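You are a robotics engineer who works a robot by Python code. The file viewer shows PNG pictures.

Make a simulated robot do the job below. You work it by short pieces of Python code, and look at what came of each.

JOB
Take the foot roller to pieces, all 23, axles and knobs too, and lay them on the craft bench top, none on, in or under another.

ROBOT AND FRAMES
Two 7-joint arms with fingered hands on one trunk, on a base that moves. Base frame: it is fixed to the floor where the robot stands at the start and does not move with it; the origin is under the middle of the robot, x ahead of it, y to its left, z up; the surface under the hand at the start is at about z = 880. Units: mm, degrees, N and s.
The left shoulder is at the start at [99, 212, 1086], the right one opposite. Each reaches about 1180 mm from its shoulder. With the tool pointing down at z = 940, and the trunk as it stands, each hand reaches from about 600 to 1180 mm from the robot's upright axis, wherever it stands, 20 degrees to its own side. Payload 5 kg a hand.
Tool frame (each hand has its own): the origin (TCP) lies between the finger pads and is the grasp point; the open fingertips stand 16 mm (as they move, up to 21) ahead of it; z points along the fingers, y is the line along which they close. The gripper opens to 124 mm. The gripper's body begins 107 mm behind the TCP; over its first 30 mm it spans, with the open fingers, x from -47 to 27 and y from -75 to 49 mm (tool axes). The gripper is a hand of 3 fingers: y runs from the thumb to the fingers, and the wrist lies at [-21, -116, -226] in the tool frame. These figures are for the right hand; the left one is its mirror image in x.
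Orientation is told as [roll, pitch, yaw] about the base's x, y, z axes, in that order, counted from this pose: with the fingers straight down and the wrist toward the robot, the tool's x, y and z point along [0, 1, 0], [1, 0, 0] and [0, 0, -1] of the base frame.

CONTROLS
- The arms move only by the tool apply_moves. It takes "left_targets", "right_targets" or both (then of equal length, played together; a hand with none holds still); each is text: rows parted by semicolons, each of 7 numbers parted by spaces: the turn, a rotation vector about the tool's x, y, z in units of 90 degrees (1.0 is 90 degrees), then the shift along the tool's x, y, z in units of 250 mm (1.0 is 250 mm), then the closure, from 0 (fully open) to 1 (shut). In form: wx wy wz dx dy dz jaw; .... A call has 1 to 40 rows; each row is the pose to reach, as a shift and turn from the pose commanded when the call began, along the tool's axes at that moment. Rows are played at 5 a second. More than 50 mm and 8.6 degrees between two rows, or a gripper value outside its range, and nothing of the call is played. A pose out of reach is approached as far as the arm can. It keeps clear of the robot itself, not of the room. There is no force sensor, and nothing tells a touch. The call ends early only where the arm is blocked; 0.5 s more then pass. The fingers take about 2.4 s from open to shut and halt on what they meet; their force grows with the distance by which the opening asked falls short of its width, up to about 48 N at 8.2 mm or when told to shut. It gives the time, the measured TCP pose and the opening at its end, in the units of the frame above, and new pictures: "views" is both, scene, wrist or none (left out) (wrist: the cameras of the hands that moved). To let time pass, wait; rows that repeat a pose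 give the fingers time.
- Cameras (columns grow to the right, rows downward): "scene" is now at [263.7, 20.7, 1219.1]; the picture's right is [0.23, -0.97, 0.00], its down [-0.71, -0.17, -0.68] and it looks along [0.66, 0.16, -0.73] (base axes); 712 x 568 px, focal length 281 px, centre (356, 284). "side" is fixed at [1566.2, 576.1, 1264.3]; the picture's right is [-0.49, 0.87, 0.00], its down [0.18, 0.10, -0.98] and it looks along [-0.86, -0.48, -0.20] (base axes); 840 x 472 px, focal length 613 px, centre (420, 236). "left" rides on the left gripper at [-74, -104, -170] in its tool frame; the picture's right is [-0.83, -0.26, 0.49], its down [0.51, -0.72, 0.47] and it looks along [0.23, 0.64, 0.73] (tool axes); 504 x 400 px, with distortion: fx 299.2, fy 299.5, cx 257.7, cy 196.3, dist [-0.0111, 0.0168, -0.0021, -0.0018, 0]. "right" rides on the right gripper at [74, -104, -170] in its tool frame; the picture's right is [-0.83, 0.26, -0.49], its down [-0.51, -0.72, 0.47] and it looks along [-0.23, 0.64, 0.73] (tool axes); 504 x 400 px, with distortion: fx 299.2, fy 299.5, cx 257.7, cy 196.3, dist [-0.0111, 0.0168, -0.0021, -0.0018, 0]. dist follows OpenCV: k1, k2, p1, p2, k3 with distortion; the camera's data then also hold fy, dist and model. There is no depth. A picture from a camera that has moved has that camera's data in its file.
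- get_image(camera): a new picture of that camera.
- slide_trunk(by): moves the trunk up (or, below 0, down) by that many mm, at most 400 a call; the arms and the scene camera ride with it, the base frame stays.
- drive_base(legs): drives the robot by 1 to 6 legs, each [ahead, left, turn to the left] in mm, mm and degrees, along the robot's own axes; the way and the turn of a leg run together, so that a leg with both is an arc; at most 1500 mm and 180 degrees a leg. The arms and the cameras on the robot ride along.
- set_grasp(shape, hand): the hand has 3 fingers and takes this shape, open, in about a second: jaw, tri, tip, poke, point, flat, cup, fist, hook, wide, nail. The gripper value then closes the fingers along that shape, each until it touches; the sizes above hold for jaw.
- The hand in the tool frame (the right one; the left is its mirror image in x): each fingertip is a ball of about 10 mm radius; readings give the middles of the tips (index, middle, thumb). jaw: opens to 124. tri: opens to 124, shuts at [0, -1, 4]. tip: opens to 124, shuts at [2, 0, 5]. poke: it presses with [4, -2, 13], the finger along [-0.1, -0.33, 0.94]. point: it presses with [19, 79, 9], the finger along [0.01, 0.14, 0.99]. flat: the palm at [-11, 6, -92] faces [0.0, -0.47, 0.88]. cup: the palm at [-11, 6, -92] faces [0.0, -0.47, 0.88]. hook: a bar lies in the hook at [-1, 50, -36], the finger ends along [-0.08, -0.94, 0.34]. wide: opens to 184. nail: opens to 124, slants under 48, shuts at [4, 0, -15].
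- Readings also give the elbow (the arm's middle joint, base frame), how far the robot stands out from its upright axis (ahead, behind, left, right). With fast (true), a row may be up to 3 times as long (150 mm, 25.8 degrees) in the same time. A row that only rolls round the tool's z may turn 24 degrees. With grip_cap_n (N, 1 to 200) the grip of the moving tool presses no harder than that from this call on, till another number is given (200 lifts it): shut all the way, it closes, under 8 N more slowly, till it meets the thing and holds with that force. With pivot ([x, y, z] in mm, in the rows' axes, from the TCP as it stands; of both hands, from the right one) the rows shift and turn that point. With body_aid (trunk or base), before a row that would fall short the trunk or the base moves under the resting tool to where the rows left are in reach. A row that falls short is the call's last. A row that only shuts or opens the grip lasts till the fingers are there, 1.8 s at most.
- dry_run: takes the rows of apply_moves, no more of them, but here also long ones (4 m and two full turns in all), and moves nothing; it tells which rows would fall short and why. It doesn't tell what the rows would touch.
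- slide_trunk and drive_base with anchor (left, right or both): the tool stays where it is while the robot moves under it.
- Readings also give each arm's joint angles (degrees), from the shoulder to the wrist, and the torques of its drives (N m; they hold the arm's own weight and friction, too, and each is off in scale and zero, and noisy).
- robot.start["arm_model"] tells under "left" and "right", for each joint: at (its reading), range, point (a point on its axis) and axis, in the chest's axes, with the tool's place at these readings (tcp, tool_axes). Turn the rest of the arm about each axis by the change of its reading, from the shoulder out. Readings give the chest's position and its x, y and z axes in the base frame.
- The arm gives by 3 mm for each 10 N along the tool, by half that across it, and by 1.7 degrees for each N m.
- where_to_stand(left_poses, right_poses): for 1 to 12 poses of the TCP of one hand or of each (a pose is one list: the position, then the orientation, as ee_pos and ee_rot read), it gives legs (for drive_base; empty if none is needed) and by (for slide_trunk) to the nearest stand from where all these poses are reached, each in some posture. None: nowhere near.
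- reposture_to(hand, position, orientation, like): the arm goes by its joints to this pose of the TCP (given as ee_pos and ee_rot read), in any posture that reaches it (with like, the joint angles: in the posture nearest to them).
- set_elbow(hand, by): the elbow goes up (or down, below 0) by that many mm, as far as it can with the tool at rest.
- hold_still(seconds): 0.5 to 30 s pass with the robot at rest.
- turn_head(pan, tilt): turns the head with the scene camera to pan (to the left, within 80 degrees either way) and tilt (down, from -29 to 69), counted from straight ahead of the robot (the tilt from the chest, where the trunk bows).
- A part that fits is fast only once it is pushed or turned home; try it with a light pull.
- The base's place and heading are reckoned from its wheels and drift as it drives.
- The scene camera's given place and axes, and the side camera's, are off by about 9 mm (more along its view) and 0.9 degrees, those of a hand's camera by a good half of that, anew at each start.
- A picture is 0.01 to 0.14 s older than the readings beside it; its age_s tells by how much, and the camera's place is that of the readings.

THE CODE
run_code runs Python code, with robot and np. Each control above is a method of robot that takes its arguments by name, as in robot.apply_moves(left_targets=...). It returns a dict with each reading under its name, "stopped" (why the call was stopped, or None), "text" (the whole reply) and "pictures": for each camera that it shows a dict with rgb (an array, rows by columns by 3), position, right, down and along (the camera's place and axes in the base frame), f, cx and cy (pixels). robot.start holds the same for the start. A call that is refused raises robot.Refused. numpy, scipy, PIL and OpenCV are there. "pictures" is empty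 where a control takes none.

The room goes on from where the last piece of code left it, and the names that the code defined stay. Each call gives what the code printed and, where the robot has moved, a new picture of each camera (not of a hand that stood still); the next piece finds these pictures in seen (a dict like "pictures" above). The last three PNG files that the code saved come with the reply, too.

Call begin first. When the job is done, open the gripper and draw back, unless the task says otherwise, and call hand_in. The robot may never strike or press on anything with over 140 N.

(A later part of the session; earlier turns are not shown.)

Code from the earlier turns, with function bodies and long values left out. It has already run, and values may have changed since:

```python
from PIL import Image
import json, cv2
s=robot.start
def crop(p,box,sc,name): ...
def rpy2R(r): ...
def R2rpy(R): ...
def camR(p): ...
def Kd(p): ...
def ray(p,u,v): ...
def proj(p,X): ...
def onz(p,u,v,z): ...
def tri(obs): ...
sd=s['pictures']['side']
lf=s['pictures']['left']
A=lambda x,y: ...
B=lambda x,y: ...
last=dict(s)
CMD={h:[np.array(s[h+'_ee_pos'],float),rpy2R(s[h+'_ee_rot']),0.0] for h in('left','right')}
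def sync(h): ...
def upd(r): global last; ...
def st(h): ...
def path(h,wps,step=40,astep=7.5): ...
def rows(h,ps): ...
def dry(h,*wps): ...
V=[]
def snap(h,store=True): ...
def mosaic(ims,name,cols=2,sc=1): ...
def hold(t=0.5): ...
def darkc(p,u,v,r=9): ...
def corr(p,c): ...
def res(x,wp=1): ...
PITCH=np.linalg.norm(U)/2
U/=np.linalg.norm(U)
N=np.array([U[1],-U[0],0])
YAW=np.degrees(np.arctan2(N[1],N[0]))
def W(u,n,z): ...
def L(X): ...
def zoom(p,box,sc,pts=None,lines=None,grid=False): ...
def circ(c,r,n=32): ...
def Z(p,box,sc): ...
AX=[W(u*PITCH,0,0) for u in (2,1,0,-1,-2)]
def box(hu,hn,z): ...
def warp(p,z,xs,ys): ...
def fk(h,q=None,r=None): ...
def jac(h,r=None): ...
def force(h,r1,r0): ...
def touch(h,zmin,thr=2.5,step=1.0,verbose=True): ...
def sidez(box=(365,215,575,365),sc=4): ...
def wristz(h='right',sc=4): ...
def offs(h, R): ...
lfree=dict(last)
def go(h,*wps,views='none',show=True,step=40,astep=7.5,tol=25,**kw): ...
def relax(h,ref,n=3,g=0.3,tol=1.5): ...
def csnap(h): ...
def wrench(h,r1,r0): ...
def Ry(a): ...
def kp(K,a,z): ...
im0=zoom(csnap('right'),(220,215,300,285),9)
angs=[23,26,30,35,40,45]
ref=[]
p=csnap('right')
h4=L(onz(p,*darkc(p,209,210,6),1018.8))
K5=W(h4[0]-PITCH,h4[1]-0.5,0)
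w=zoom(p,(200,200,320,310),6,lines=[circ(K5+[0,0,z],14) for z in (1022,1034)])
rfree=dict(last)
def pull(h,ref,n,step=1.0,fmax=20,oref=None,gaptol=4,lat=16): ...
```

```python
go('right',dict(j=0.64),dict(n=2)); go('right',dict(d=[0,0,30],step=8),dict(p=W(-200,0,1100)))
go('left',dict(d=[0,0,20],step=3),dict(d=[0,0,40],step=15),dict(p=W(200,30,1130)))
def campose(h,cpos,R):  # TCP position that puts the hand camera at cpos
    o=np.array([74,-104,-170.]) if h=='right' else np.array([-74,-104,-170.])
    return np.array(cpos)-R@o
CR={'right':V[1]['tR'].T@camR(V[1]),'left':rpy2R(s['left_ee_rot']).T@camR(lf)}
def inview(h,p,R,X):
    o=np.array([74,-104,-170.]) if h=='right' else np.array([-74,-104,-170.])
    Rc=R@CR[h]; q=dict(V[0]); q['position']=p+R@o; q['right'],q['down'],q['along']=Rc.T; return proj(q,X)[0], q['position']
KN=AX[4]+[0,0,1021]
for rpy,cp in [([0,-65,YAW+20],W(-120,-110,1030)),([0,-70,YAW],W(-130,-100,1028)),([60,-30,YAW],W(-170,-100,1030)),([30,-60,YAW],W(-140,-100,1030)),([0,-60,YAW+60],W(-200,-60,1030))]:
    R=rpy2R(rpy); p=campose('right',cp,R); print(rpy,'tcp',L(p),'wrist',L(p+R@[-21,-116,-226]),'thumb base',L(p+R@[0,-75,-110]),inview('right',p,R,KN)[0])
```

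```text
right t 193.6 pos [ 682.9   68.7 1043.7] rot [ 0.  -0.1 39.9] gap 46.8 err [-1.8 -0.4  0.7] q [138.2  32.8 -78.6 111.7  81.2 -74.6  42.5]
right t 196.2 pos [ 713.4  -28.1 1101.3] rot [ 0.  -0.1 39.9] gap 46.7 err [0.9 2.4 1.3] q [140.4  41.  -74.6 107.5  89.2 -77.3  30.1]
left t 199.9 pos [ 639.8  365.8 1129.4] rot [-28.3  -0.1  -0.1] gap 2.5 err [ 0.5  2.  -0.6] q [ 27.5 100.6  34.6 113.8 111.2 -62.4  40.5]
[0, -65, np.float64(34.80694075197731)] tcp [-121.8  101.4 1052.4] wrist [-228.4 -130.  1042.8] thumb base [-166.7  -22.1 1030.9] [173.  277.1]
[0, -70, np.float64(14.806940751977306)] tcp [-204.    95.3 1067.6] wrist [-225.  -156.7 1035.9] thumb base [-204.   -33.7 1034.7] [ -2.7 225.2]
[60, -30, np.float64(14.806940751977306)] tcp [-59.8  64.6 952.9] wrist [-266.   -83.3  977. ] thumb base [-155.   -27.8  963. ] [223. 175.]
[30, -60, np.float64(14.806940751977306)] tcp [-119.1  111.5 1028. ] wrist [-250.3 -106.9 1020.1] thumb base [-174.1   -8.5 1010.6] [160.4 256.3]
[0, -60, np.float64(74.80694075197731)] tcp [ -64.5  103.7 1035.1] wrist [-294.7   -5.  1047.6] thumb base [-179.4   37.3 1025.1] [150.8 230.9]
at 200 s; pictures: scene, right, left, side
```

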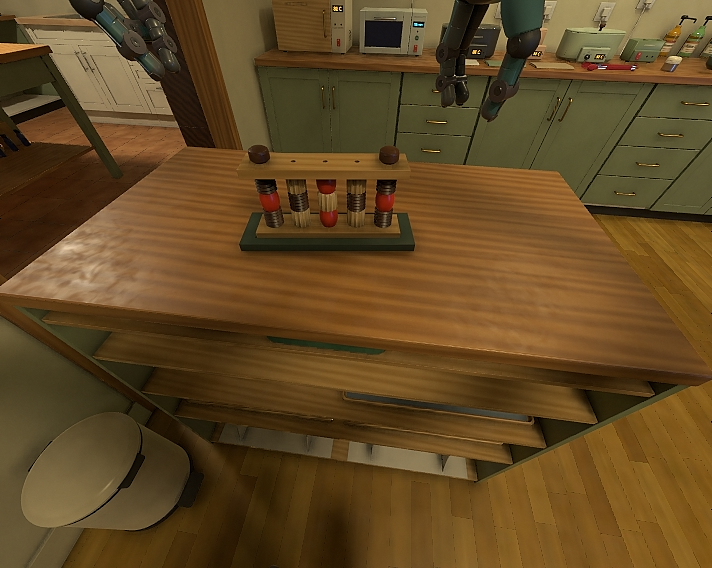

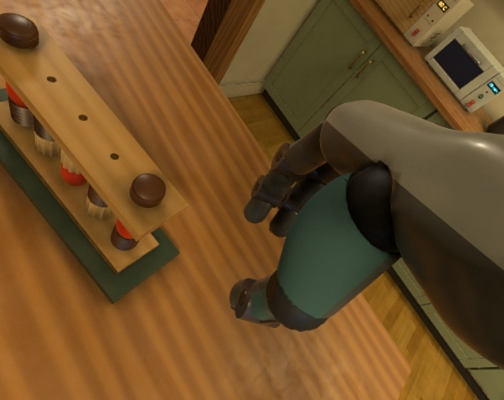

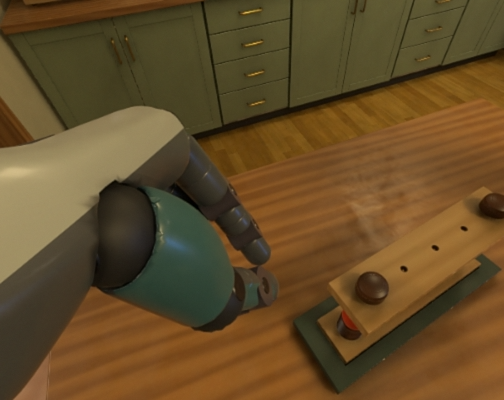

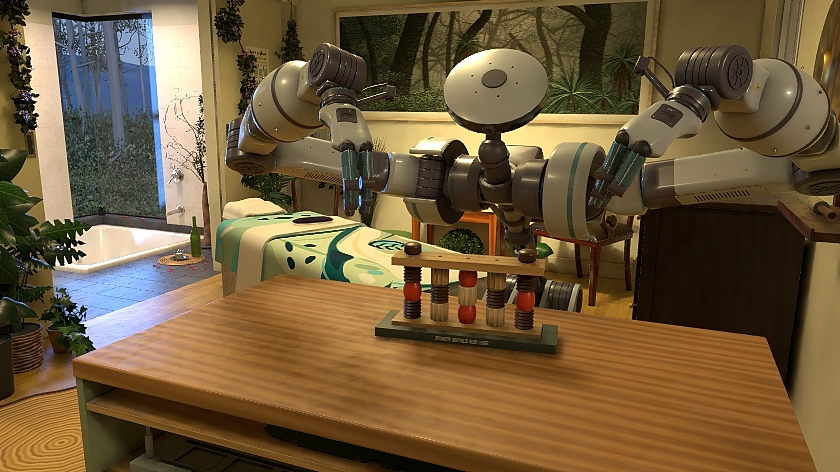

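```python
RV=rpy2R([0,-65,YAW+10]); pv=campose('right',W(-130,-70,1026),RV); print(L(pv),inview('right',pv,RV,KN))
dry('right',dict(p=pv-60*U+[0,0,80],R=RV),dict(p=pv))
go('right',dict(p=pv-60*U+[0,0,80],R=RV,j=0.8)); print(last['right_elbow'],fk('right')[2])
```

```text
[-168.5  137.9 1048.4] (array([ 40.8, 206.2]), array([ 627. ,   19.2, 1026. ]))
every row is in reach
right fingertips at the last pose, as now bent (base frame): [[848.0, 54.0, 1075.0], [858.0, 31.0, 1076.0], [827.0, 30.0, 1016.0]]
right t 202.8 pos [ 855.7  -23.5 1128. ] rot [ -0.6 -64.8  25.4] gap 24.7 err [ 2.6 -0.6 -0.4] q [107.7  44.4 -60.3 117.9  -0.8 -43.2  72.6]
[451.1, -525.3, 970.0] [[ 101.6 -127.1 1070.5]
 [ 101.6 -210.8 1070.5]
 [ 198.4 -311.2 1036.7]
 [ 450.8 -523.2  967.5]
 [ 532.1 -411.2 1013.5]
 [ 632.8 -148.2 1117.7]
 [ 681.7 -125.6 1129.1]]
at 203 s; pictures: scene, right, side
```

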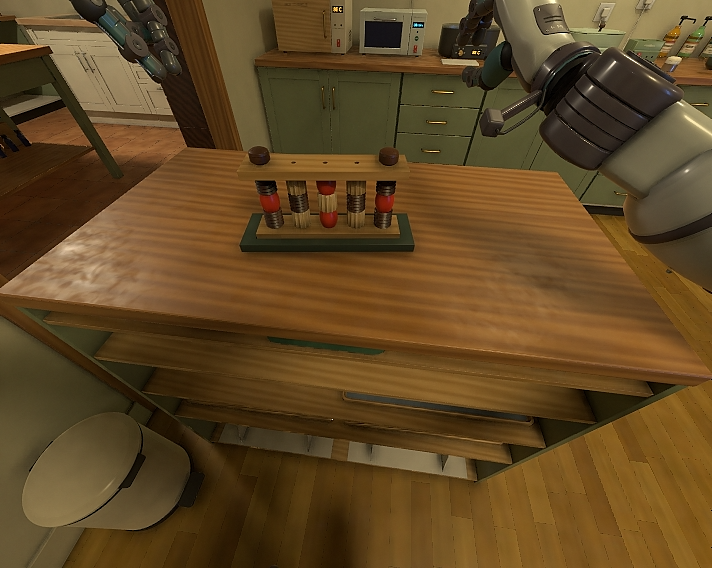

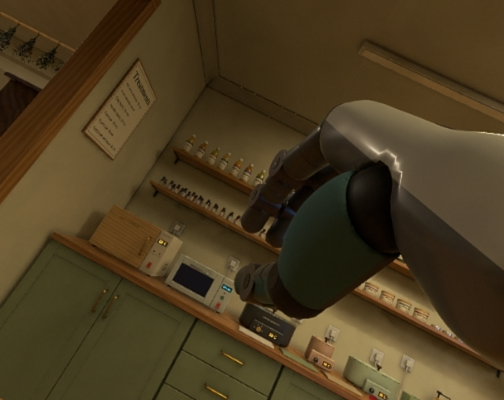

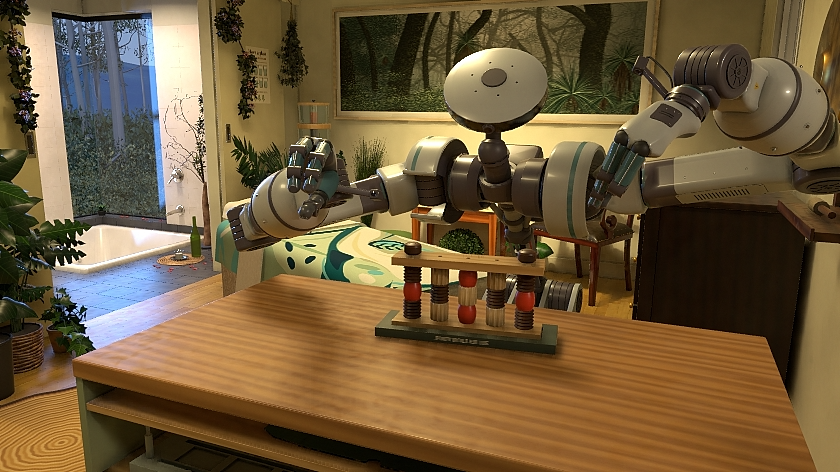

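```python
upd(robot.set_elbow(hand='right',by=200)); st('right'); print(last['right_elbow'])
go('right',dict(p=pv-30*U+[0,0,40]),step=15); print(last['right_elbow'],fk('right')[2][4:])
if fk('right')[2][4,2]>1050:
    go('right',dict(p=pv),step=10); print(last['right_elbow'],fk('right')[2][4:])
    p=csnap('right'); Image.fromarray(zoom(p,(0,110,200,330),6)).save('a.png')
```

```text
right t 205.2 pos [ 856.2  -23.3 1128.2] rot [ -0.2 -65.   25.2] gap 24.7 err [ 3.1 -0.4 -0.2] q [ 144.6   47.7 -105.5  117.8  -14.4  -46.9  112. ]
[437.4, -543.2, 1168.3]
right t 206.9 pos [ 844.2    5.  1088.5] rot [ -0.4 -64.8  25.2] gap 24.7 err [-1.2 -1.1  0.1] q [ 140.2   44.8 -105.8  118.8  -18.2  -51.8  112.7]
[458.0, -523.9, 1151.1] [[ 533.3 -400.9 1132.3]
 [ 623.7 -119.3 1080.5]
 [ 672.5  -96.6 1091.8]]
right t 208.4 pos [ 835.8   34.  1049.5] rot [ -0.3 -64.9  25.1] gap 24.7 err [-2.  -1.1  1.1] q [ 135.9   41.6 -106.2  119.   -21.8  -56.4  113.2]
[474.4, -505.2, 1133.3] [[ 545.1 -377.8 1102. ]
 [ 614.8  -92.5 1039.2]
 [ 663.7  -69.9 1050.5]]
at 208 s; pictures: scene, right, side, a.png
```

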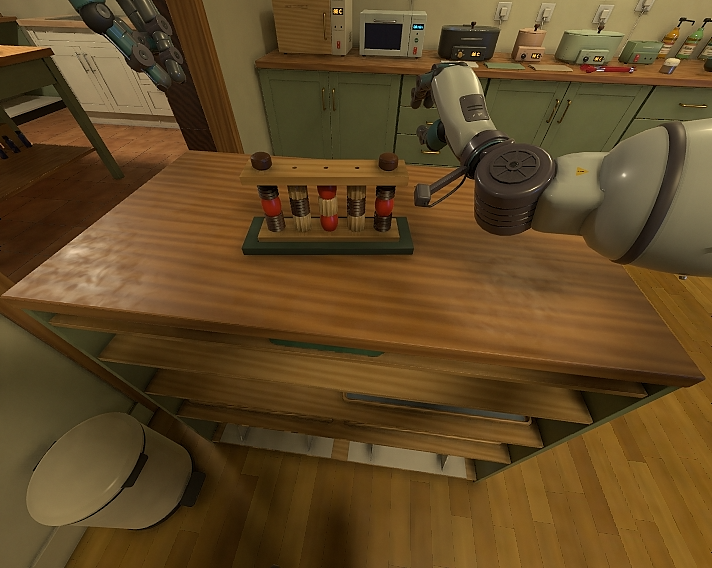

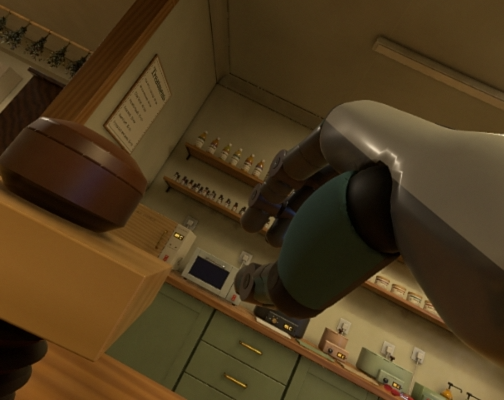

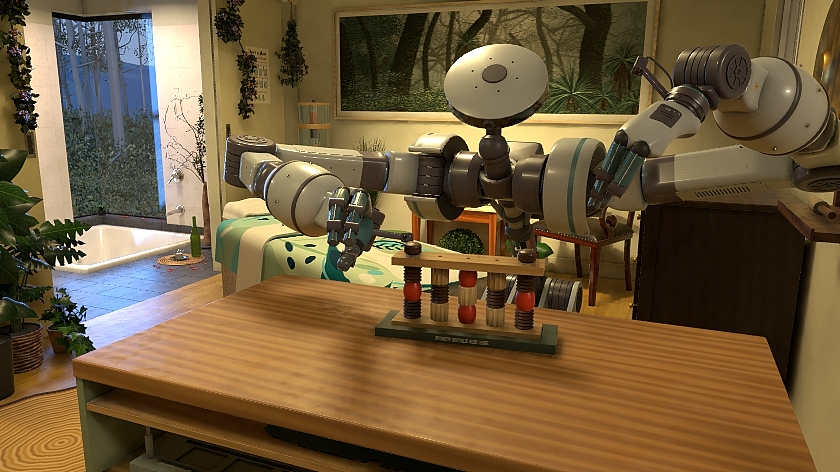

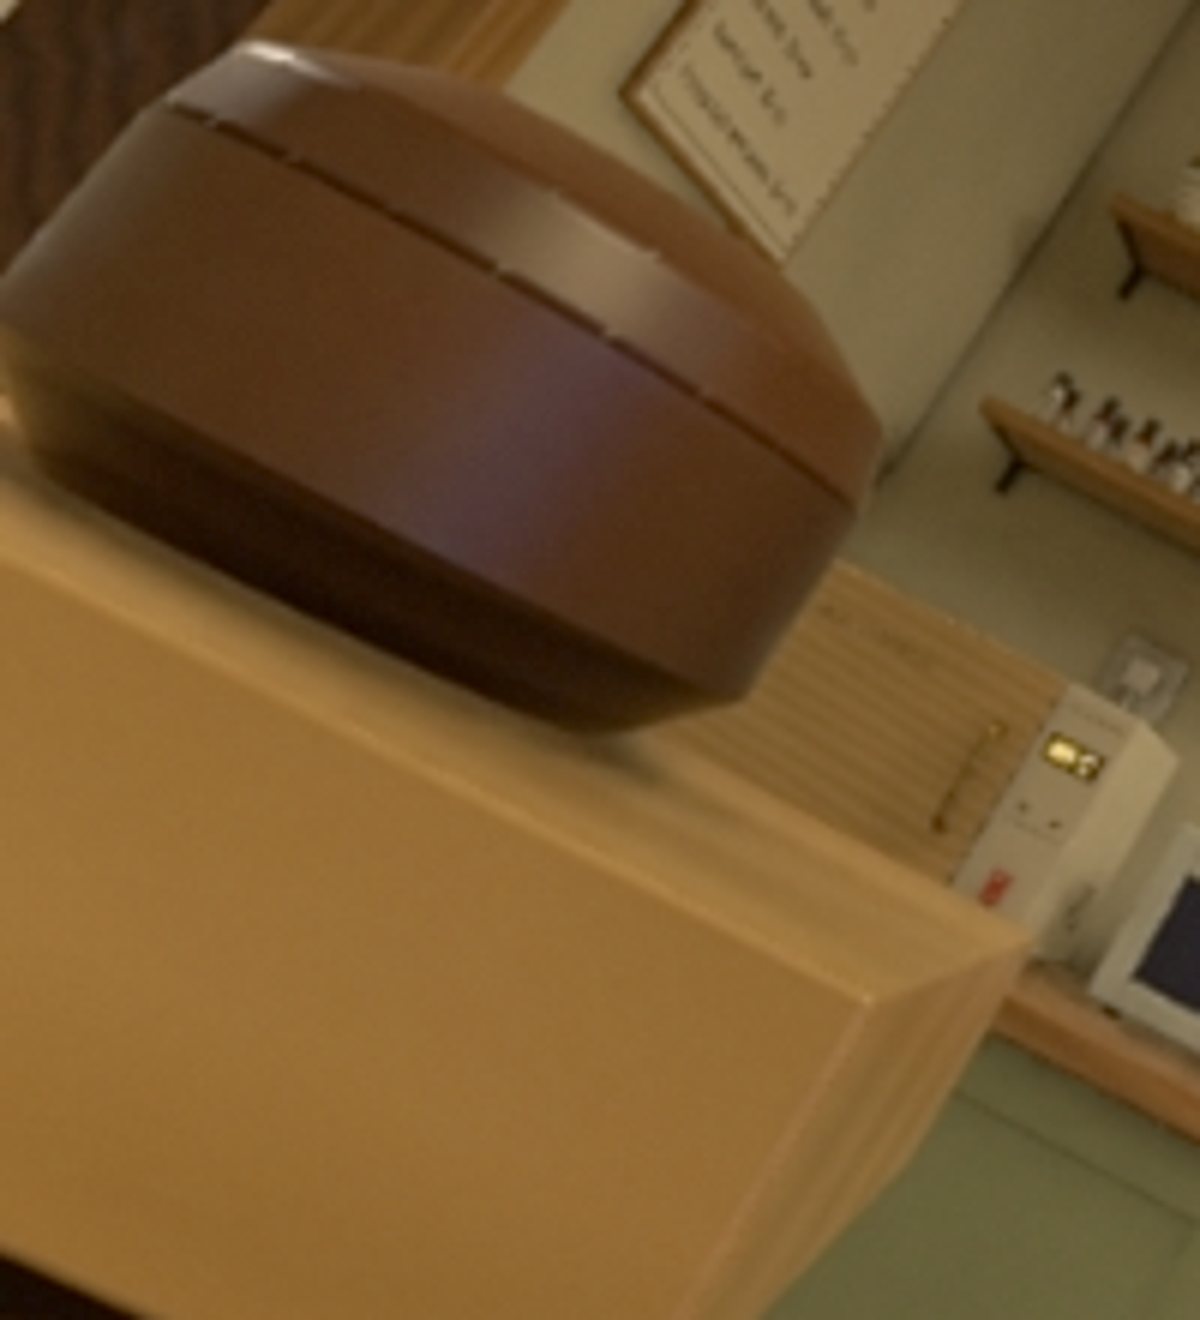

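```python
def rect(p,c,w=44,h=36,sc=20):
    # view on the upright plane through c that faces the camera
    d=np.array(c)-p['position'];d[2]=0;d/=np.linalg.norm(d);e=np.array([d[1],-d[0],0])
    a,b=np.meshgrid(np.arange(-w/2,w/2,1/sc),np.arange(h/2,-h/2,-1/sc))
    X=np.array(c)+a.reshape(-1,1)*e+b.reshape(-1,1)*np.array([0,0,1.])
    uv=proj(p,X).astype(np.float32).reshape(*a.shape,2)
    return (255*(cv2.remap(p['rgb'],uv[...,0],uv[...,1],cv2.INTER_CUBIC)/255.)**0.65).astype(np.uint8)
refp=p
def leave_view():
    go('right',dict(p=pv-50*U+[0,0,70]),step=20,show=False); go('right',dict(p=W(-190,0,1110),R=Ry(0),j=0.64))
def to_view():
    go('right',dict(p=W(-190,0,1110),R=Ry(0),j=0.8),dict(p=pv-50*U+[0,0,80],R=RV),show=False)
    if last['right_elbow'][2]<1140: upd(robot.set_elbow(hand='right',by=1170-last['right_elbow'][2]))
    go('right',dict(p=pv),step=15); return csnap('right')
leave_view()
go('right',kp(K5,-20,1075)); p=csnap('right')
def hole(p,i,z=1018.8):
    uv=proj(p,AX[i]+[0,0,z])[0]; uv=darkc(p,*uv,8); return L(onz(p,*darkc(p,*uv,7),z))
print([hole(p,i) for i in (1,2,3)])
```

```text
right t 212.7 pos [ 711.7  -22.2 1109.3] rot [ 0.1 -0.2 15. ] gap 43.3 err [ 1.7 -1.3 -0.7] q [152.   38.6 -88.4 110.9  83.1 -79.7  59.9]
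right t 214.2 pos [ 686.    67.4 1075.2] rot [-0.1  0.1 -5.2] gap 43.3 err [ 1.7 -2.8  0.2] q [151.3  25.  -88.6 110.4  78.1 -93.4  89.5]
[array([  46.2,    2.1, 1018.8]), array([  -1.3,    2.6, 1018.8]), array([ -48.9,    2.8, 1018.8])]
at 214 s; pictures: scene, right, side
```

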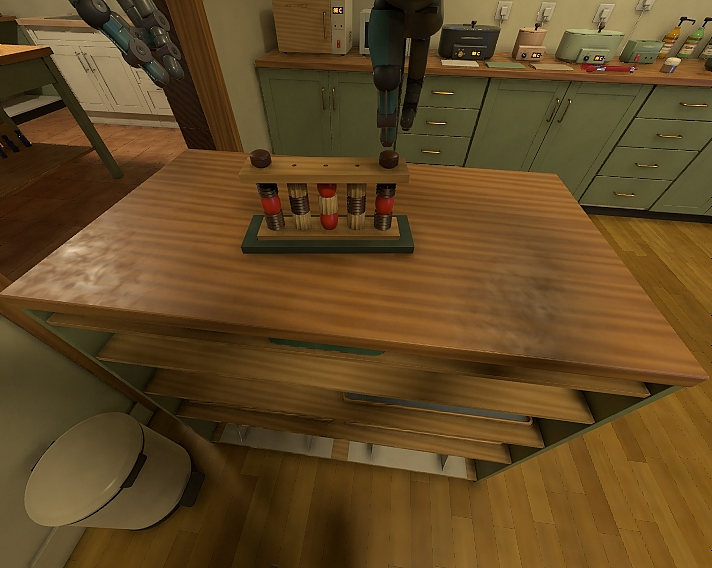

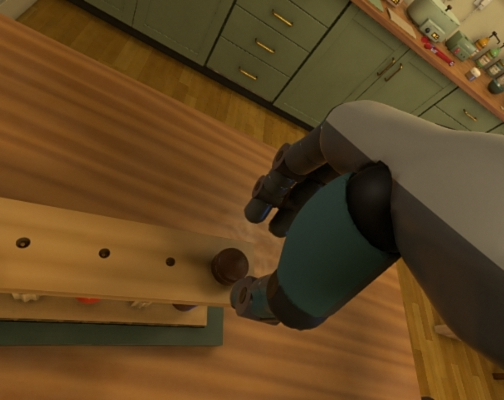

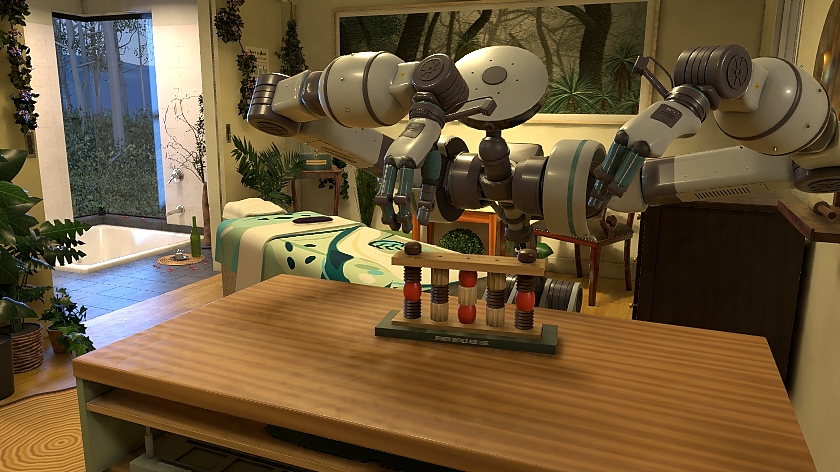

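```python
K5=W(-96.2,1.0,0)
go('right',kp(K5,-20,1040),step=10);go('right',kp(K5,-20,1034),step=1);rfree=dict(last)
go('right',dict(j=1.0),dict(n=8),grip_cap_n=25); print(last['right_fingertips'])
ims=[wristz(sc=3)]
for a_ in (-10,0,15,30,45,60,77):
    r=go('right',kp(K5,a_,1034),astep=4,show=False); print(a_,np.array(r['right_ee_pos'])-CMD['right'][0],np.array(r['right_ee_rot'])-[0,0,YAW+a_],r['right_finger_gap'],r['right_fingertips'])
    if a_ in(15,45,77): ims.append(wristz(sc=3))
    if r['right_finger_gap']<16: break
go('right',dict(j=0.64),dict(n=2)); go('right',dict(d=[0,0,60]),step=15)
mosaic(ims,'a.png',2)
p2=to_view()
mosaic([rect(refp,K5+[0,0,1025]),rect(p2,K5+[0,0,1025])],'b.png')
```

```text
right t 215.8 pos [ 686.    69.6 1041.7] rot [-0.1  0.1 -5.2] gap 43.3 err [ 0.5 -0.6  1.7] q [148.7  24.9 -89.9 112.3  75.1 -92.6  91.6]
right t 217.5 pos [ 685.3   68.4 1034.7] rot [-0.1  0.1 -5.2] gap 43.3 err [-0.2 -1.8  0.7] q [149.1  24.9 -90.8 112.6  75.2 -91.9  92. ]
right t 220.2 pos [ 685.5   68.8 1034.6] rot [-0.1  0.1 -5.2] gap 20.1 err [ 0.  -1.4  0.6] q [149.1  24.9 -90.8 112.6  75.1 -91.8  92.1]
[[11.4, 19.4, 4.9], [-12.5, 20.0, 5.0], [0.2, -21.1, 3.6]]
-10 [ 0.1 -1.8 -0.3] [-0.1  0.  -0.4] 20.1 [[11.4, 19.4, 4.9], [-13.5, 17.7, 3.8], [3.3, -21.9, 2.0]]
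0 [-2.1 -1.3  1. ] [-0.2 -0.2 -0.2] 18.9 [[12.6, 19.8, 4.4], [-13.6, 19.6, 3.6], [4.3, -19.8, 3.0]]
15 [-1.2  1.   0.9] [-0.2  0.1  0.2] 19.1 [[12.0, 17.4, 5.5], [-13.0, 20.9, 5.1], [-2.5, -19.4, 2.9]]
30 [-0.8  1.2  1.2] [0.1 0.  0.1] 19.1 [[13.2, 16.8, 4.9], [-13.0, 20.9, 5.1], [-1.7, -20.0, 3.3]]
45 [-1.4  0.8  0.3] [-0.1 -0.2 -0. ] 19.1 [[13.2, 16.8, 4.9], [-12.4, 21.3, 3.8], [-1.7, -19.8, 2.4]]
60 [-1.6  0.4  0.5] [-0.1 -0.2 -0.1] 19.1 [[13.2, 16.8, 4.9], [-13.2, 20.1, 3.6], [-0.1, -20.9, 2.5]]
77 [-0.8 -0.4  0.7] [ 0.2  0.  -0.2] 19.2 [[13.2, 16.8, 4.9], [-13.2, 20.1, 3.6], [-0.1, -20.9, 2.5]]
right t 230.4 pos [ 686.3   68.5 1034.5] rot [ 0.3  0.1 91.6] gap 45.8 err [-0.7 -0.1  0.5] q [131.9  30.5 -74.1  97.7 111.4 -73.5 -22.5]
right t 231.7 pos [ 686.3   67.7 1093.9] rot [ 0.4  0.  91.8] gap 45.8 err [-0.7 -0.9 -0.1] q [135.9  29.1 -71.9  94.4 114.6 -77.4 -21.9]
right t 240.8 pos [ 839.6   34.  1047.3] rot [  0.1 -64.9  25.1] gap 23.5 err [ 1.8 -1.1 -1.1] q [ 135.2   41.7 -105.   118.6  -21.9  -55.6  112.7]
at 241 s; pictures: scene, right, side, a.png, b.png
```

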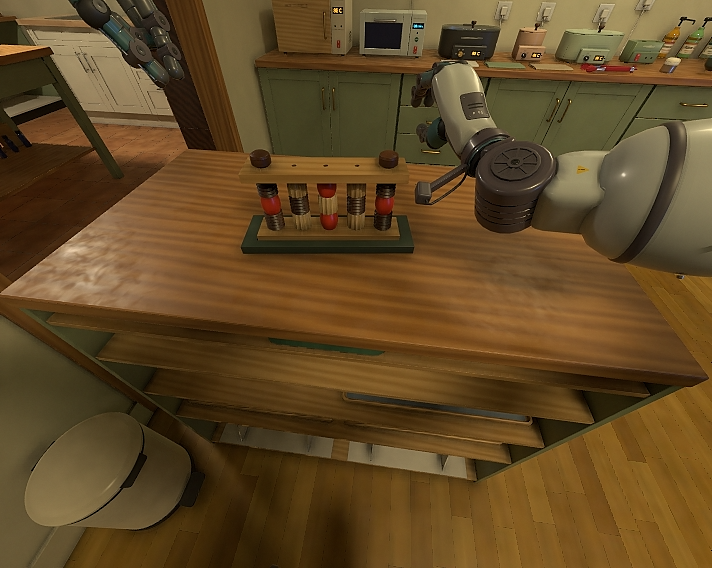

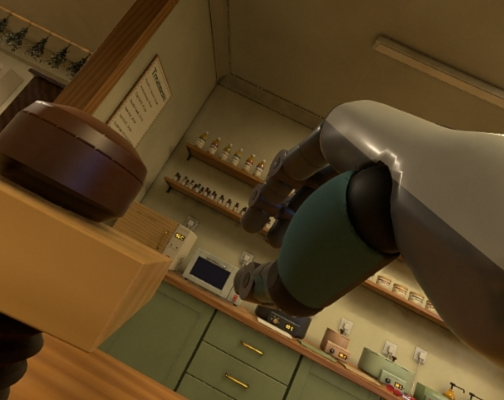

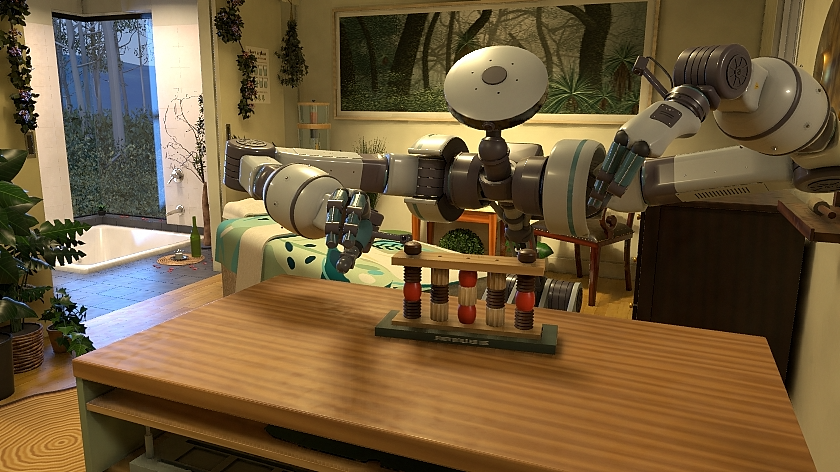

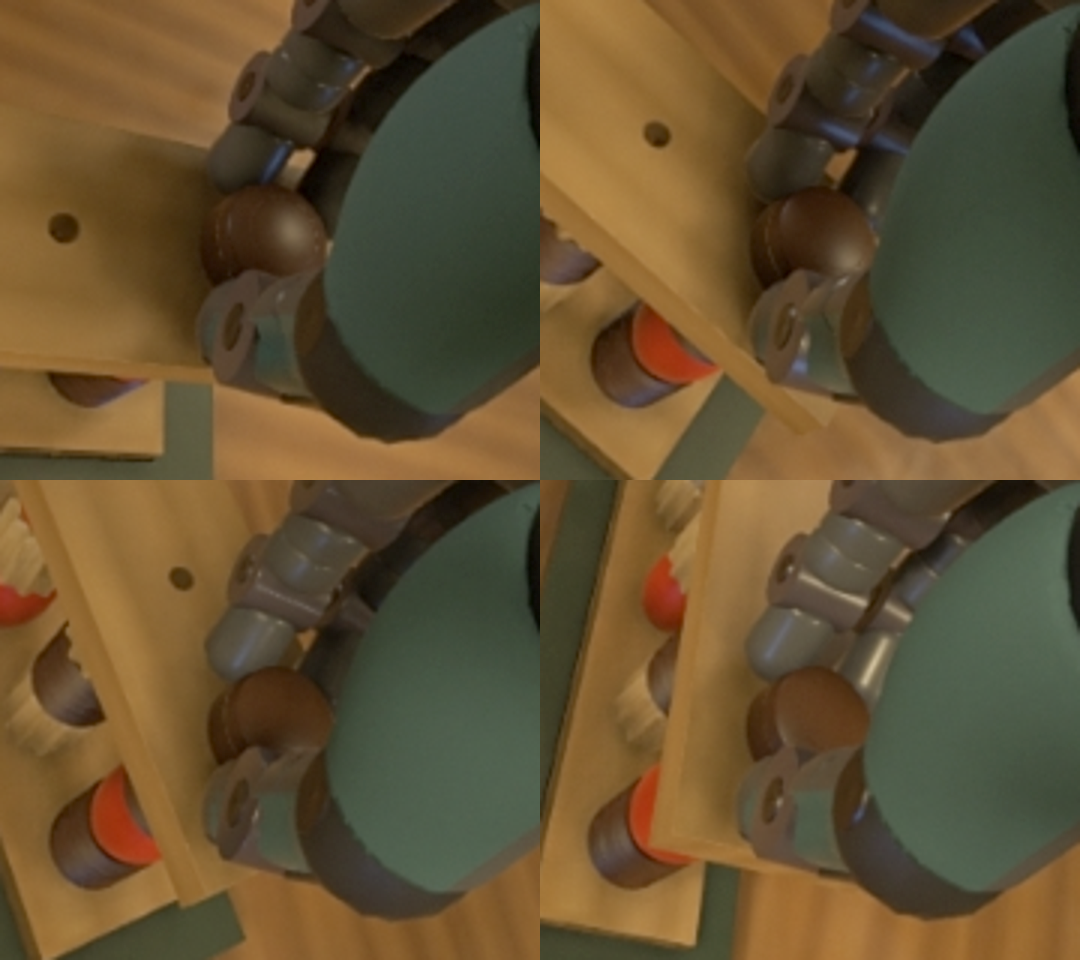

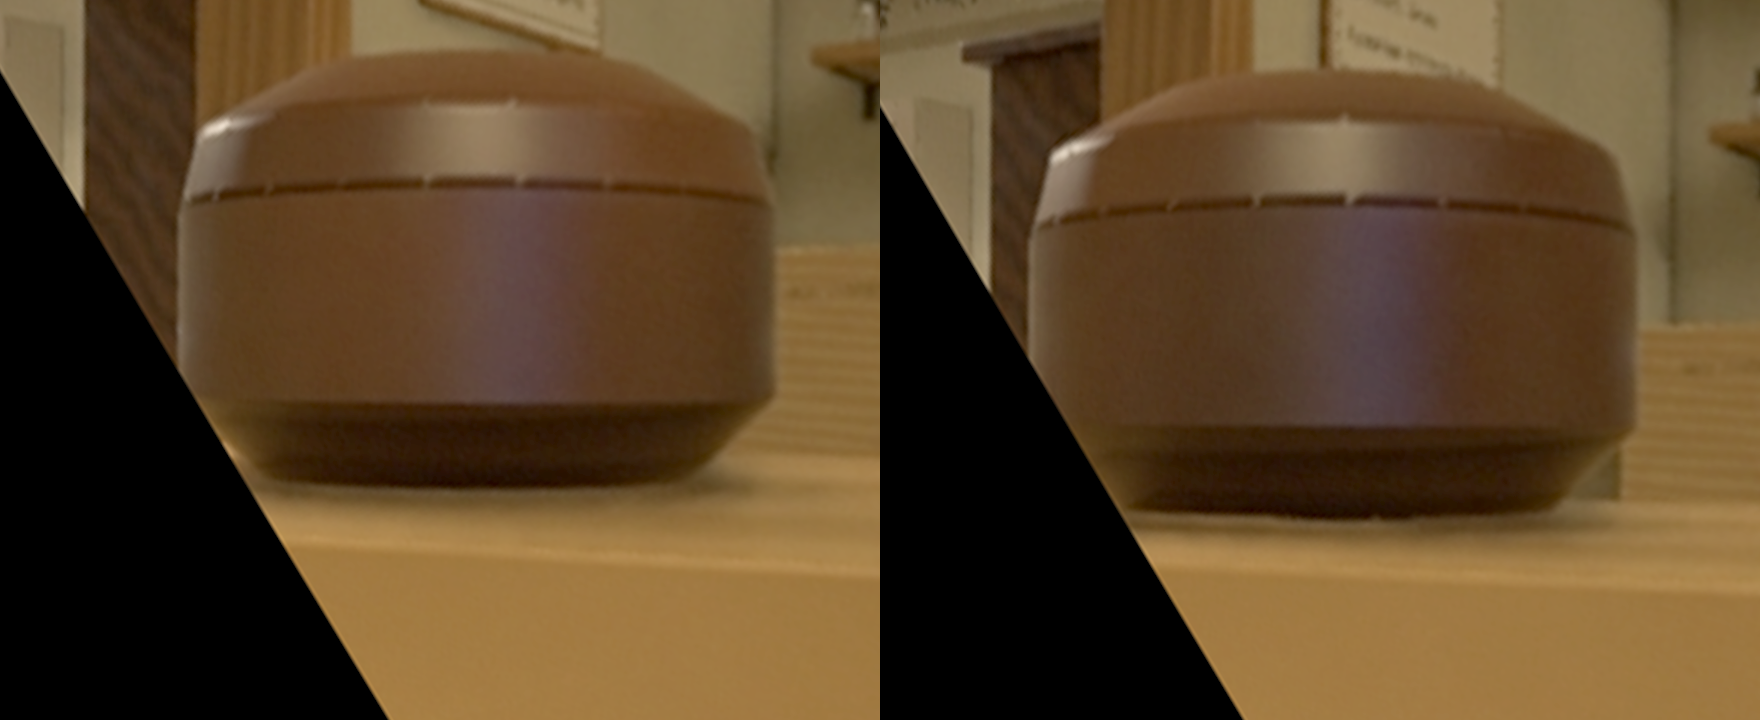

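```python
leave_view()
go('right',kp(K5,-50,1075))
dry('right',kp(K5,-50,1034),kp(K5,0,1034),kp(K5,60,1034),kp(K5,130,1034))
def stroke(K,a0,a1,z,cap=22,test=True,h='right'):
    go(h,kp(K,a0,z+8),show=False,step=10,astep=12 if False else 8);go(h,kp(K,a0,z),step=2,show=False)
    go(h,dict(j=1.0),dict(n=6),grip_cap_n=cap,show=False); print('grip',last[h+'_finger_gap'],last[h+'_fingertips'])
    for a_ in np.linspace(a0,a1,5)[1:]:
        r=go(h,kp(K,a_,z+0.3),astep=6,show=False); print(' ',a_,np.array(r[h+'_ee_pos'])-CMD[h][0],r[h+'_finger_gap'],r[h+'_fingertips'],r[h+'_elbow'])
        if r[h+'_finger_gap']<15: raise RuntimeError('grip lost')
    go(h,dict(d=[0,0,0.5]),show=False); r0=dict(last)
    for i in range(4):
        r=go(h,dict(d=[0,0,1]),show=False); F=force(h,r,r0); print('  pull',r[h+'_ee_pos'][2],F)
        if F[2]<-3:
            go(h,kp(K,a1,z+0.5),step=2,show=False); go(h,dict(j=0.64),dict(n=2),show=False); go(h,dict(d=[0,0,8]),show=False); return False
    return True
for k in range(2):
    free=stroke(K5,-50,130,1034)
    print('free',free)
    if free: break
mosaic([wristz(),sidez()],'a.png')
```

```text
right t 244.6 pos [ 708.6  -21.9 1112. ] rot [-0.1 -0.1 14.7] gap 44.1 err [-1.4 -1.   2. ] q [153.7  38.5 -88.4 110.7  84.3 -80.3  60.1]
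right t 246.5 pos [ 685.9   71.5 1073.5] rot [ -0.1  -0.2 -35.1] gap 44.1 err [ 0.2  0.6 -1.5] q [ 155.6   17.1  -93.7  104.2   85.1 -106.6  116.4]
right hand would fall short: row 9 (row 9: joint 1, 7 at its end (1 is at the shoulder); short by 1.0 mm and 99.0 degrees; another posture of the arm reaches the last pose; with body_aid the robot looks for a place from which the rows are in reach)
right fingertips at the last pose, as now bent (base frame): [[655.0, 77.0, 1029.0], [669.0, 97.0, 1029.0], [715.0, 49.0, 1030.0]]
grip 20.3 [[12.9, 20.7, 4.0], [-12.5, 20.7, 5.0], [-0.2, -19.5, 3.8]]
  -5.0 [ 0.2 -0.3  0.3] 20.0 [[12.0, 21.1, 5.0], [-13.4, 19.4, 4.4], [1.2, -18.2, 3.1]] [507.9, -408.9, 1236.0]
  40.0 [-0.6 -0.3  0. ] 19.4 [[11.3, 19.9, 5.2], [-12.9, 18.5, 5.0], [0.9, -20.6, 4.1]] [502.7, -452.1, 1179.4]
  85.0 [-1.4 -1.5 -0.8] 20.0 [[11.3, 19.9, 5.2], [-12.4, 19.4, 4.3], [0.5, -20.2, 3.4]] [536.9, -415.8, 1120.8]
  130.0 [-0.9 -0.3 -1.2] 20.0 [[11.3, 19.9, 5.2], [-12.4, 19.4, 4.3], [0.5, -20.2, 3.4]] [564.3, -330.3, 1105.7]
  pull 1034.8 [-1.1  1.  -2.4]
  pull 1034.9 [-0.6  0.9 -3.6]
free False
grip 20.2 [[13.3, 19.1, 5.1], [-13.1, 19.1, 4.9], [-0.2, -20.5, 3.4]]
  -5.0 [-0.5 -0.6  0.1] 20.2 [[12.4, 18.5, 4.1], [-13.4, 17.6, 5.7], [0.2, -20.5, 2.2]] [502.3, -407.3, 1250.6]
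  40.0 [-0.9 -1.1  0.3] 20.2 [[12.4, 18.5, 4.1], [-13.4, 19.5, 4.5], [0.1, -20.3, 3.2]] [498.3, -454.9, 1186.7]
  85.0 [-0.2 -1.2  0.2] 21.1 [[12.4, 18.5, 4.1], [-13.4, 19.5, 4.5], [-1.1, -19.3, 3.2]] [529.5, -421.1, 1131.5]
  130.0 [-0.3 -1.3 -0.4] 21.1 [[12.4, 18.5, 4.1], [-13.4, 19.5, 4.5], [-1.1, -19.3, 3.2]] [563.8, -332.0, 1113.1]
  pull 1035.1 [ 0.7 -0.7 -3.9]
free False
at 286 s; pictures: scene, right, side, a.png
```

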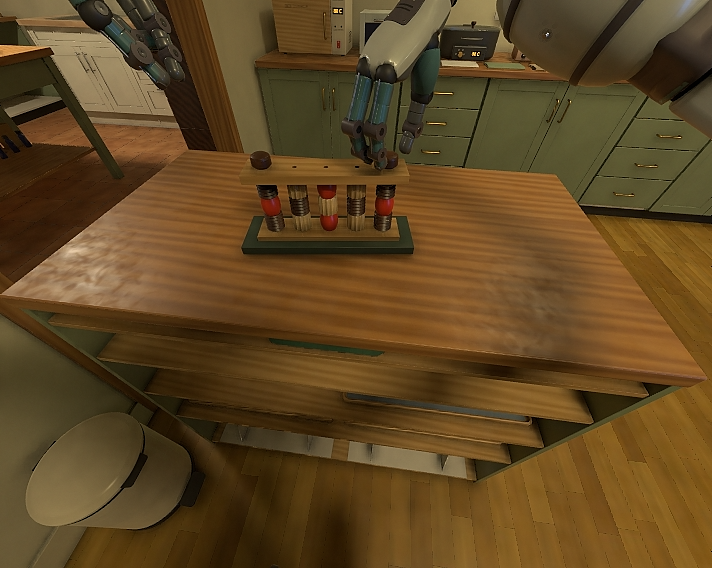

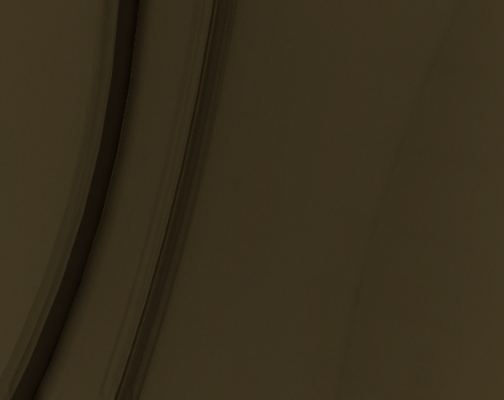

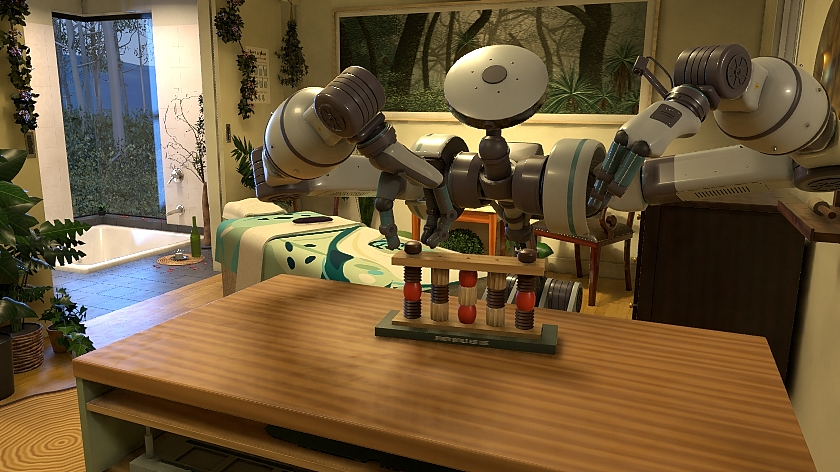

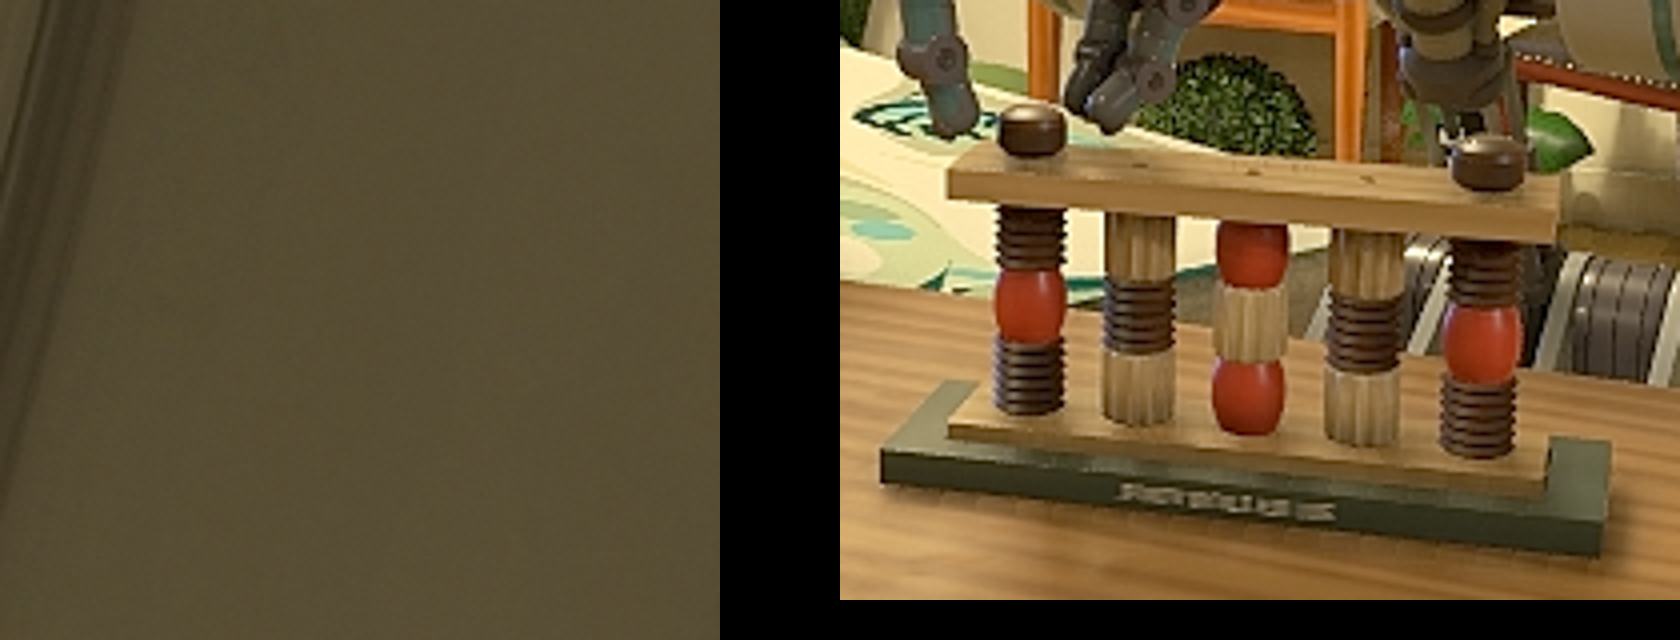

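```python
go('right',kp(K5,80,1043),astep=8)
wpic=snap('right',False)
def kz(box=(398,230,430,266)): return zoom(snap('side',False),box,10)
ims=[zoom(sd,(398,230,430,266),10),kz()]
def stroke(K,a0,a1,z,cap=22,h='right',rise=0.6):
    go(h,kp(K,a0,z+8),show=False,step=10,astep=8);go(h,kp(K,a0,z),step=2,show=False)
    go(h,dict(j=1.0),dict(n=6),grip_cap_n=cap,show=False); print('grip',last[h+'_finger_gap'],last[h+'_fingertips'])
    for i,a_ in enumerate(np.linspace(a0,a1,4)[1:]):
        r=go(h,kp(K,a_,z+rise*(i+1)/3),astep=7,show=False); print('  %.0f'%a_,np.array(r[h+'_ee_pos'])-CMD[h][0],r[h+'_finger_gap'])
        if r[h+'_finger_gap']<15: raise RuntimeError('grip lost')
    go(h,dict(d=[0,0,0.5]),show=False); r0=dict(last)
    for i in range(5):
        r=go(h,dict(d=[0,0,1]),show=False); F=force(h,r,r0); print('  pull',r[h+'_ee_pos'][2],F)
        if F[2]<-3:
            go(h,kp(K,a1,z+rise),step=2,show=False); go(h,dict(j=0.64),dict(n=2),show=False); go(h,dict(d=[0,0,8]),show=False); return False
    return True
for k in range(3):
    free=stroke(K5,-55,80,1034.5+0.3*k); ims.append(kz())
    print('free',free)
    if free: break
mosaic(ims,'a.png',5)
```

```text
right t 288.3 pos [ 686.6   67.5 1042.3] rot [ 0.  -0.2 94.8] gap 47.4 err [-0.5 -1.1 -0.7] q [133.9  30.6 -76.7  96.5 115.1 -72.8 -27.2]
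grip 22.3 [[13.5, 20.1, 5.1], [-12.7, 20.6, 3.8], [-0.5, -19.7, 3.0]]
  -10 [-0.5 -1.9  0.3] 22.3
  35 [-0.1 -3.  -1. ] 21.9
  80 [-0.2  0.1 -0.6] 22.3
  pull 1035.6 [ 0.6 -2.9 -3.9]
free False
grip 20.5 [[11.8, 18.1, 4.6], [-12.2, 19.7, 4.7], [0.0, -23.9, 3.7]]
  -10 [ 0.8 -0.8 -0.8] 21.1
  35 [-1.8 -0.3 -0.8] 20.2
  80 [-0.5 -1.4 -0.3] 20.1
  pull 1035.5 [-0.3  0.6 -2.1]
  pull 1035.5 [-0.3 -0.2 -0.8]
  pull 1035.2 [-0.1  0.5 -3.4]
free False
grip 21.5 [[11.7, 20.0, 4.1], [-12.3, 18.5, 5.0], [0.1, -20.4, 3.6]]
  -10 [ 0.4 -2.  -0.1] 20.9
  35 [ 0.3 -1.1 -0.4] 21.3
  80 [ 0.  -0.9 -0.7] 21.2
  pull 1035.2 [ 0.1  0.1 -3.7]
free False
at 342 s; pictures: scene, right, side, a.png
```

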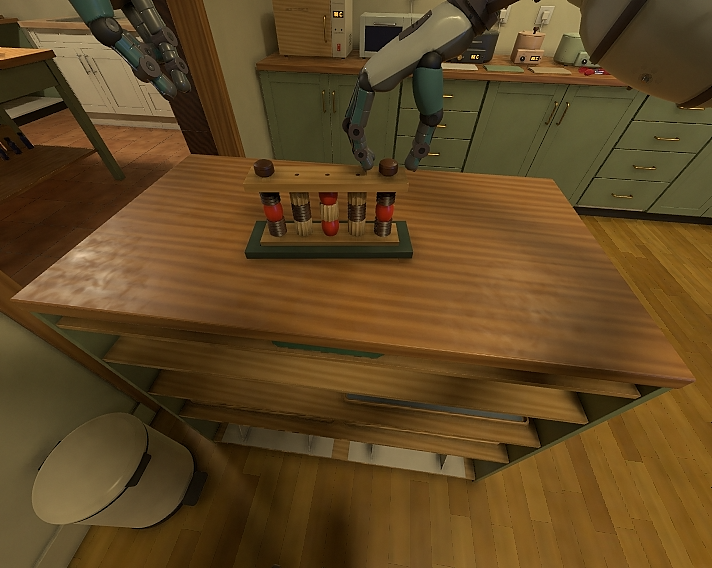

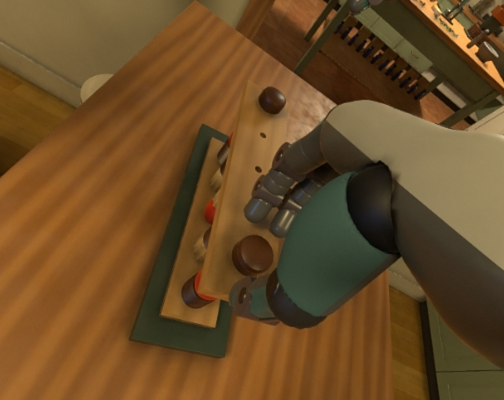

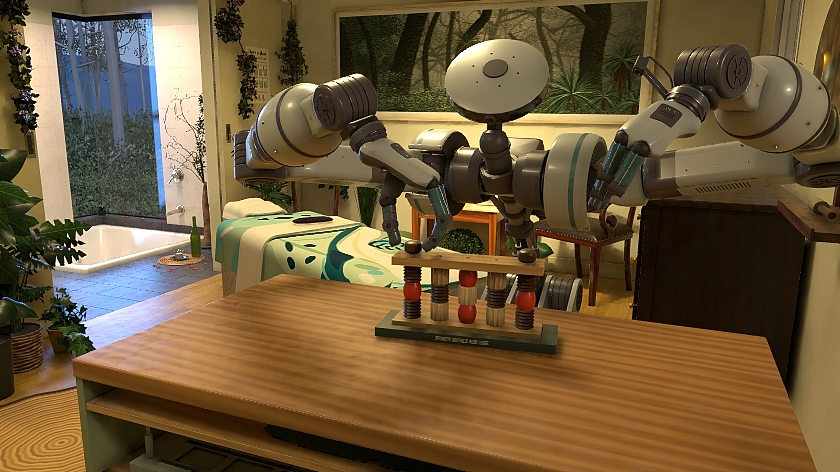

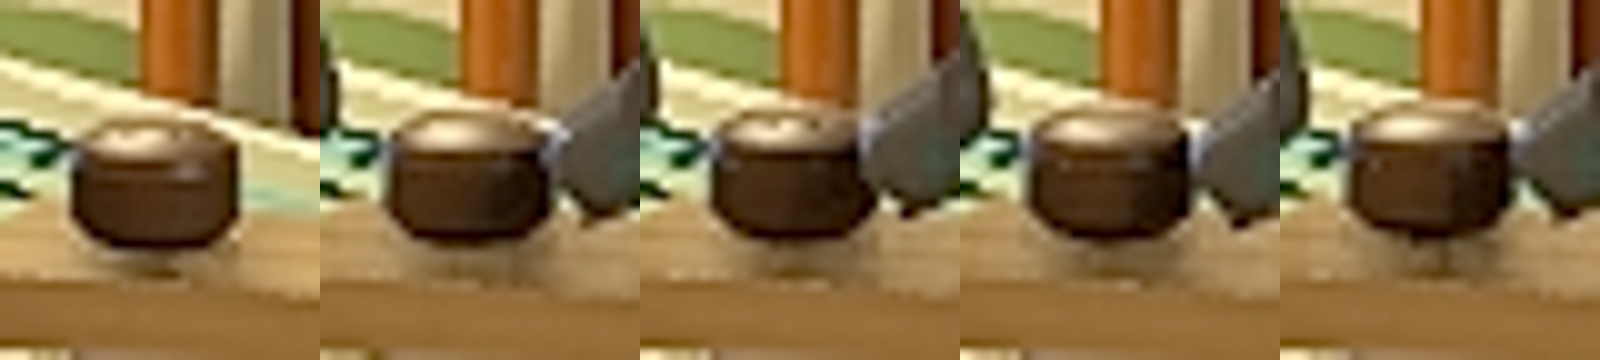

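```python
ims=[]
for k in range(5):
    free=stroke(K5,-55,80,1035.3+0.4*k); ims.append(kz())
    print('free',free)
    if free: break
mosaic(ims,'a.png',5)
```

```text
grip 22.1 [[13.5, 18.8, 4.6], [-13.2, 20.2, 4.0], [0.8, -21.2, 3.4]]
  -10 [-0.8 -0.3  0.2] 21.2
  35 [-0.3  0.4 -0.5] 22.2
  80 [-1.7 -0.9  0.5] 22.0
  pull 1035.7 [ 0.6 -1.  -1.3]
  pull 1037.4 [ 1.7 -2.1 -3.5]
free False
grip 21.0 [[12.8, 19.0, 4.7], [-12.7, 17.9, 5.4], [0.5, -20.4, 2.8]]
  -10 [-1.1 -1.7  0.5] 20.3
  35 [-1.5 -0.8 -0.1] 20.2
  80 [-1.1 -0.7 -1.9] 20.4
  pull 1037.0 [ 0.4  1.3 -1.1]
  pull 1037.4 [ 0.   2.7 -3.4]
free False
grip 22.0 [[12.3, 21.4, 4.6], [-12.6, 19.1, 3.7], [-0.3, -20.2, 3.5]]
  -10 [-1.4 -2.4 -0.4] 21.5
  35 [-0.1 -1.8 -0.2] 20.7
  80 [-0.7 -0.4  0.5] 21.3
  pull 1037.4 [-0.2 -0.3 -2. ]
  pull 1037.7 [-0.6 -0.9 -4.2]
free False
grip 21.3 [[13.1, 19.6, 4.7], [-12.7, 17.6, 4.9], [-0.4, -21.6, 2.9]]
  -10 [-2.1 -1.   1. ] 20.3
  35 [ 0.6 -1.2  1. ] 20.4
  80 [-1.   0.1 -1.2] 20.9
  pull 1036.3 [-1.8  0.8 -3.5]
free False
grip 21.0 [[12.7, 18.5, 4.7], [-14.0, 18.8, 3.6], [-0.3, -21.6, 2.5]]
  -10 [-0.6 -1.1  0.5] 20.9
  35 [-1.  -1.1  0.6] 21.1
  80 [-0.5 -2.7 -0.8] 21.1
  pull 1038.6 [ 0.2  0.4 -0.3]
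  pull 1039.4 [-1.   0.6 -0.4]
  pull 1039.8 [-0.1  1.  -0.3]
  pull 1041.3 [ 0.6  0.5 -0.7]
  pull 1041.9 [-0.2  0.5 -0.3]
free True
at 431 s; pictures: scene, right, side, a.png
```

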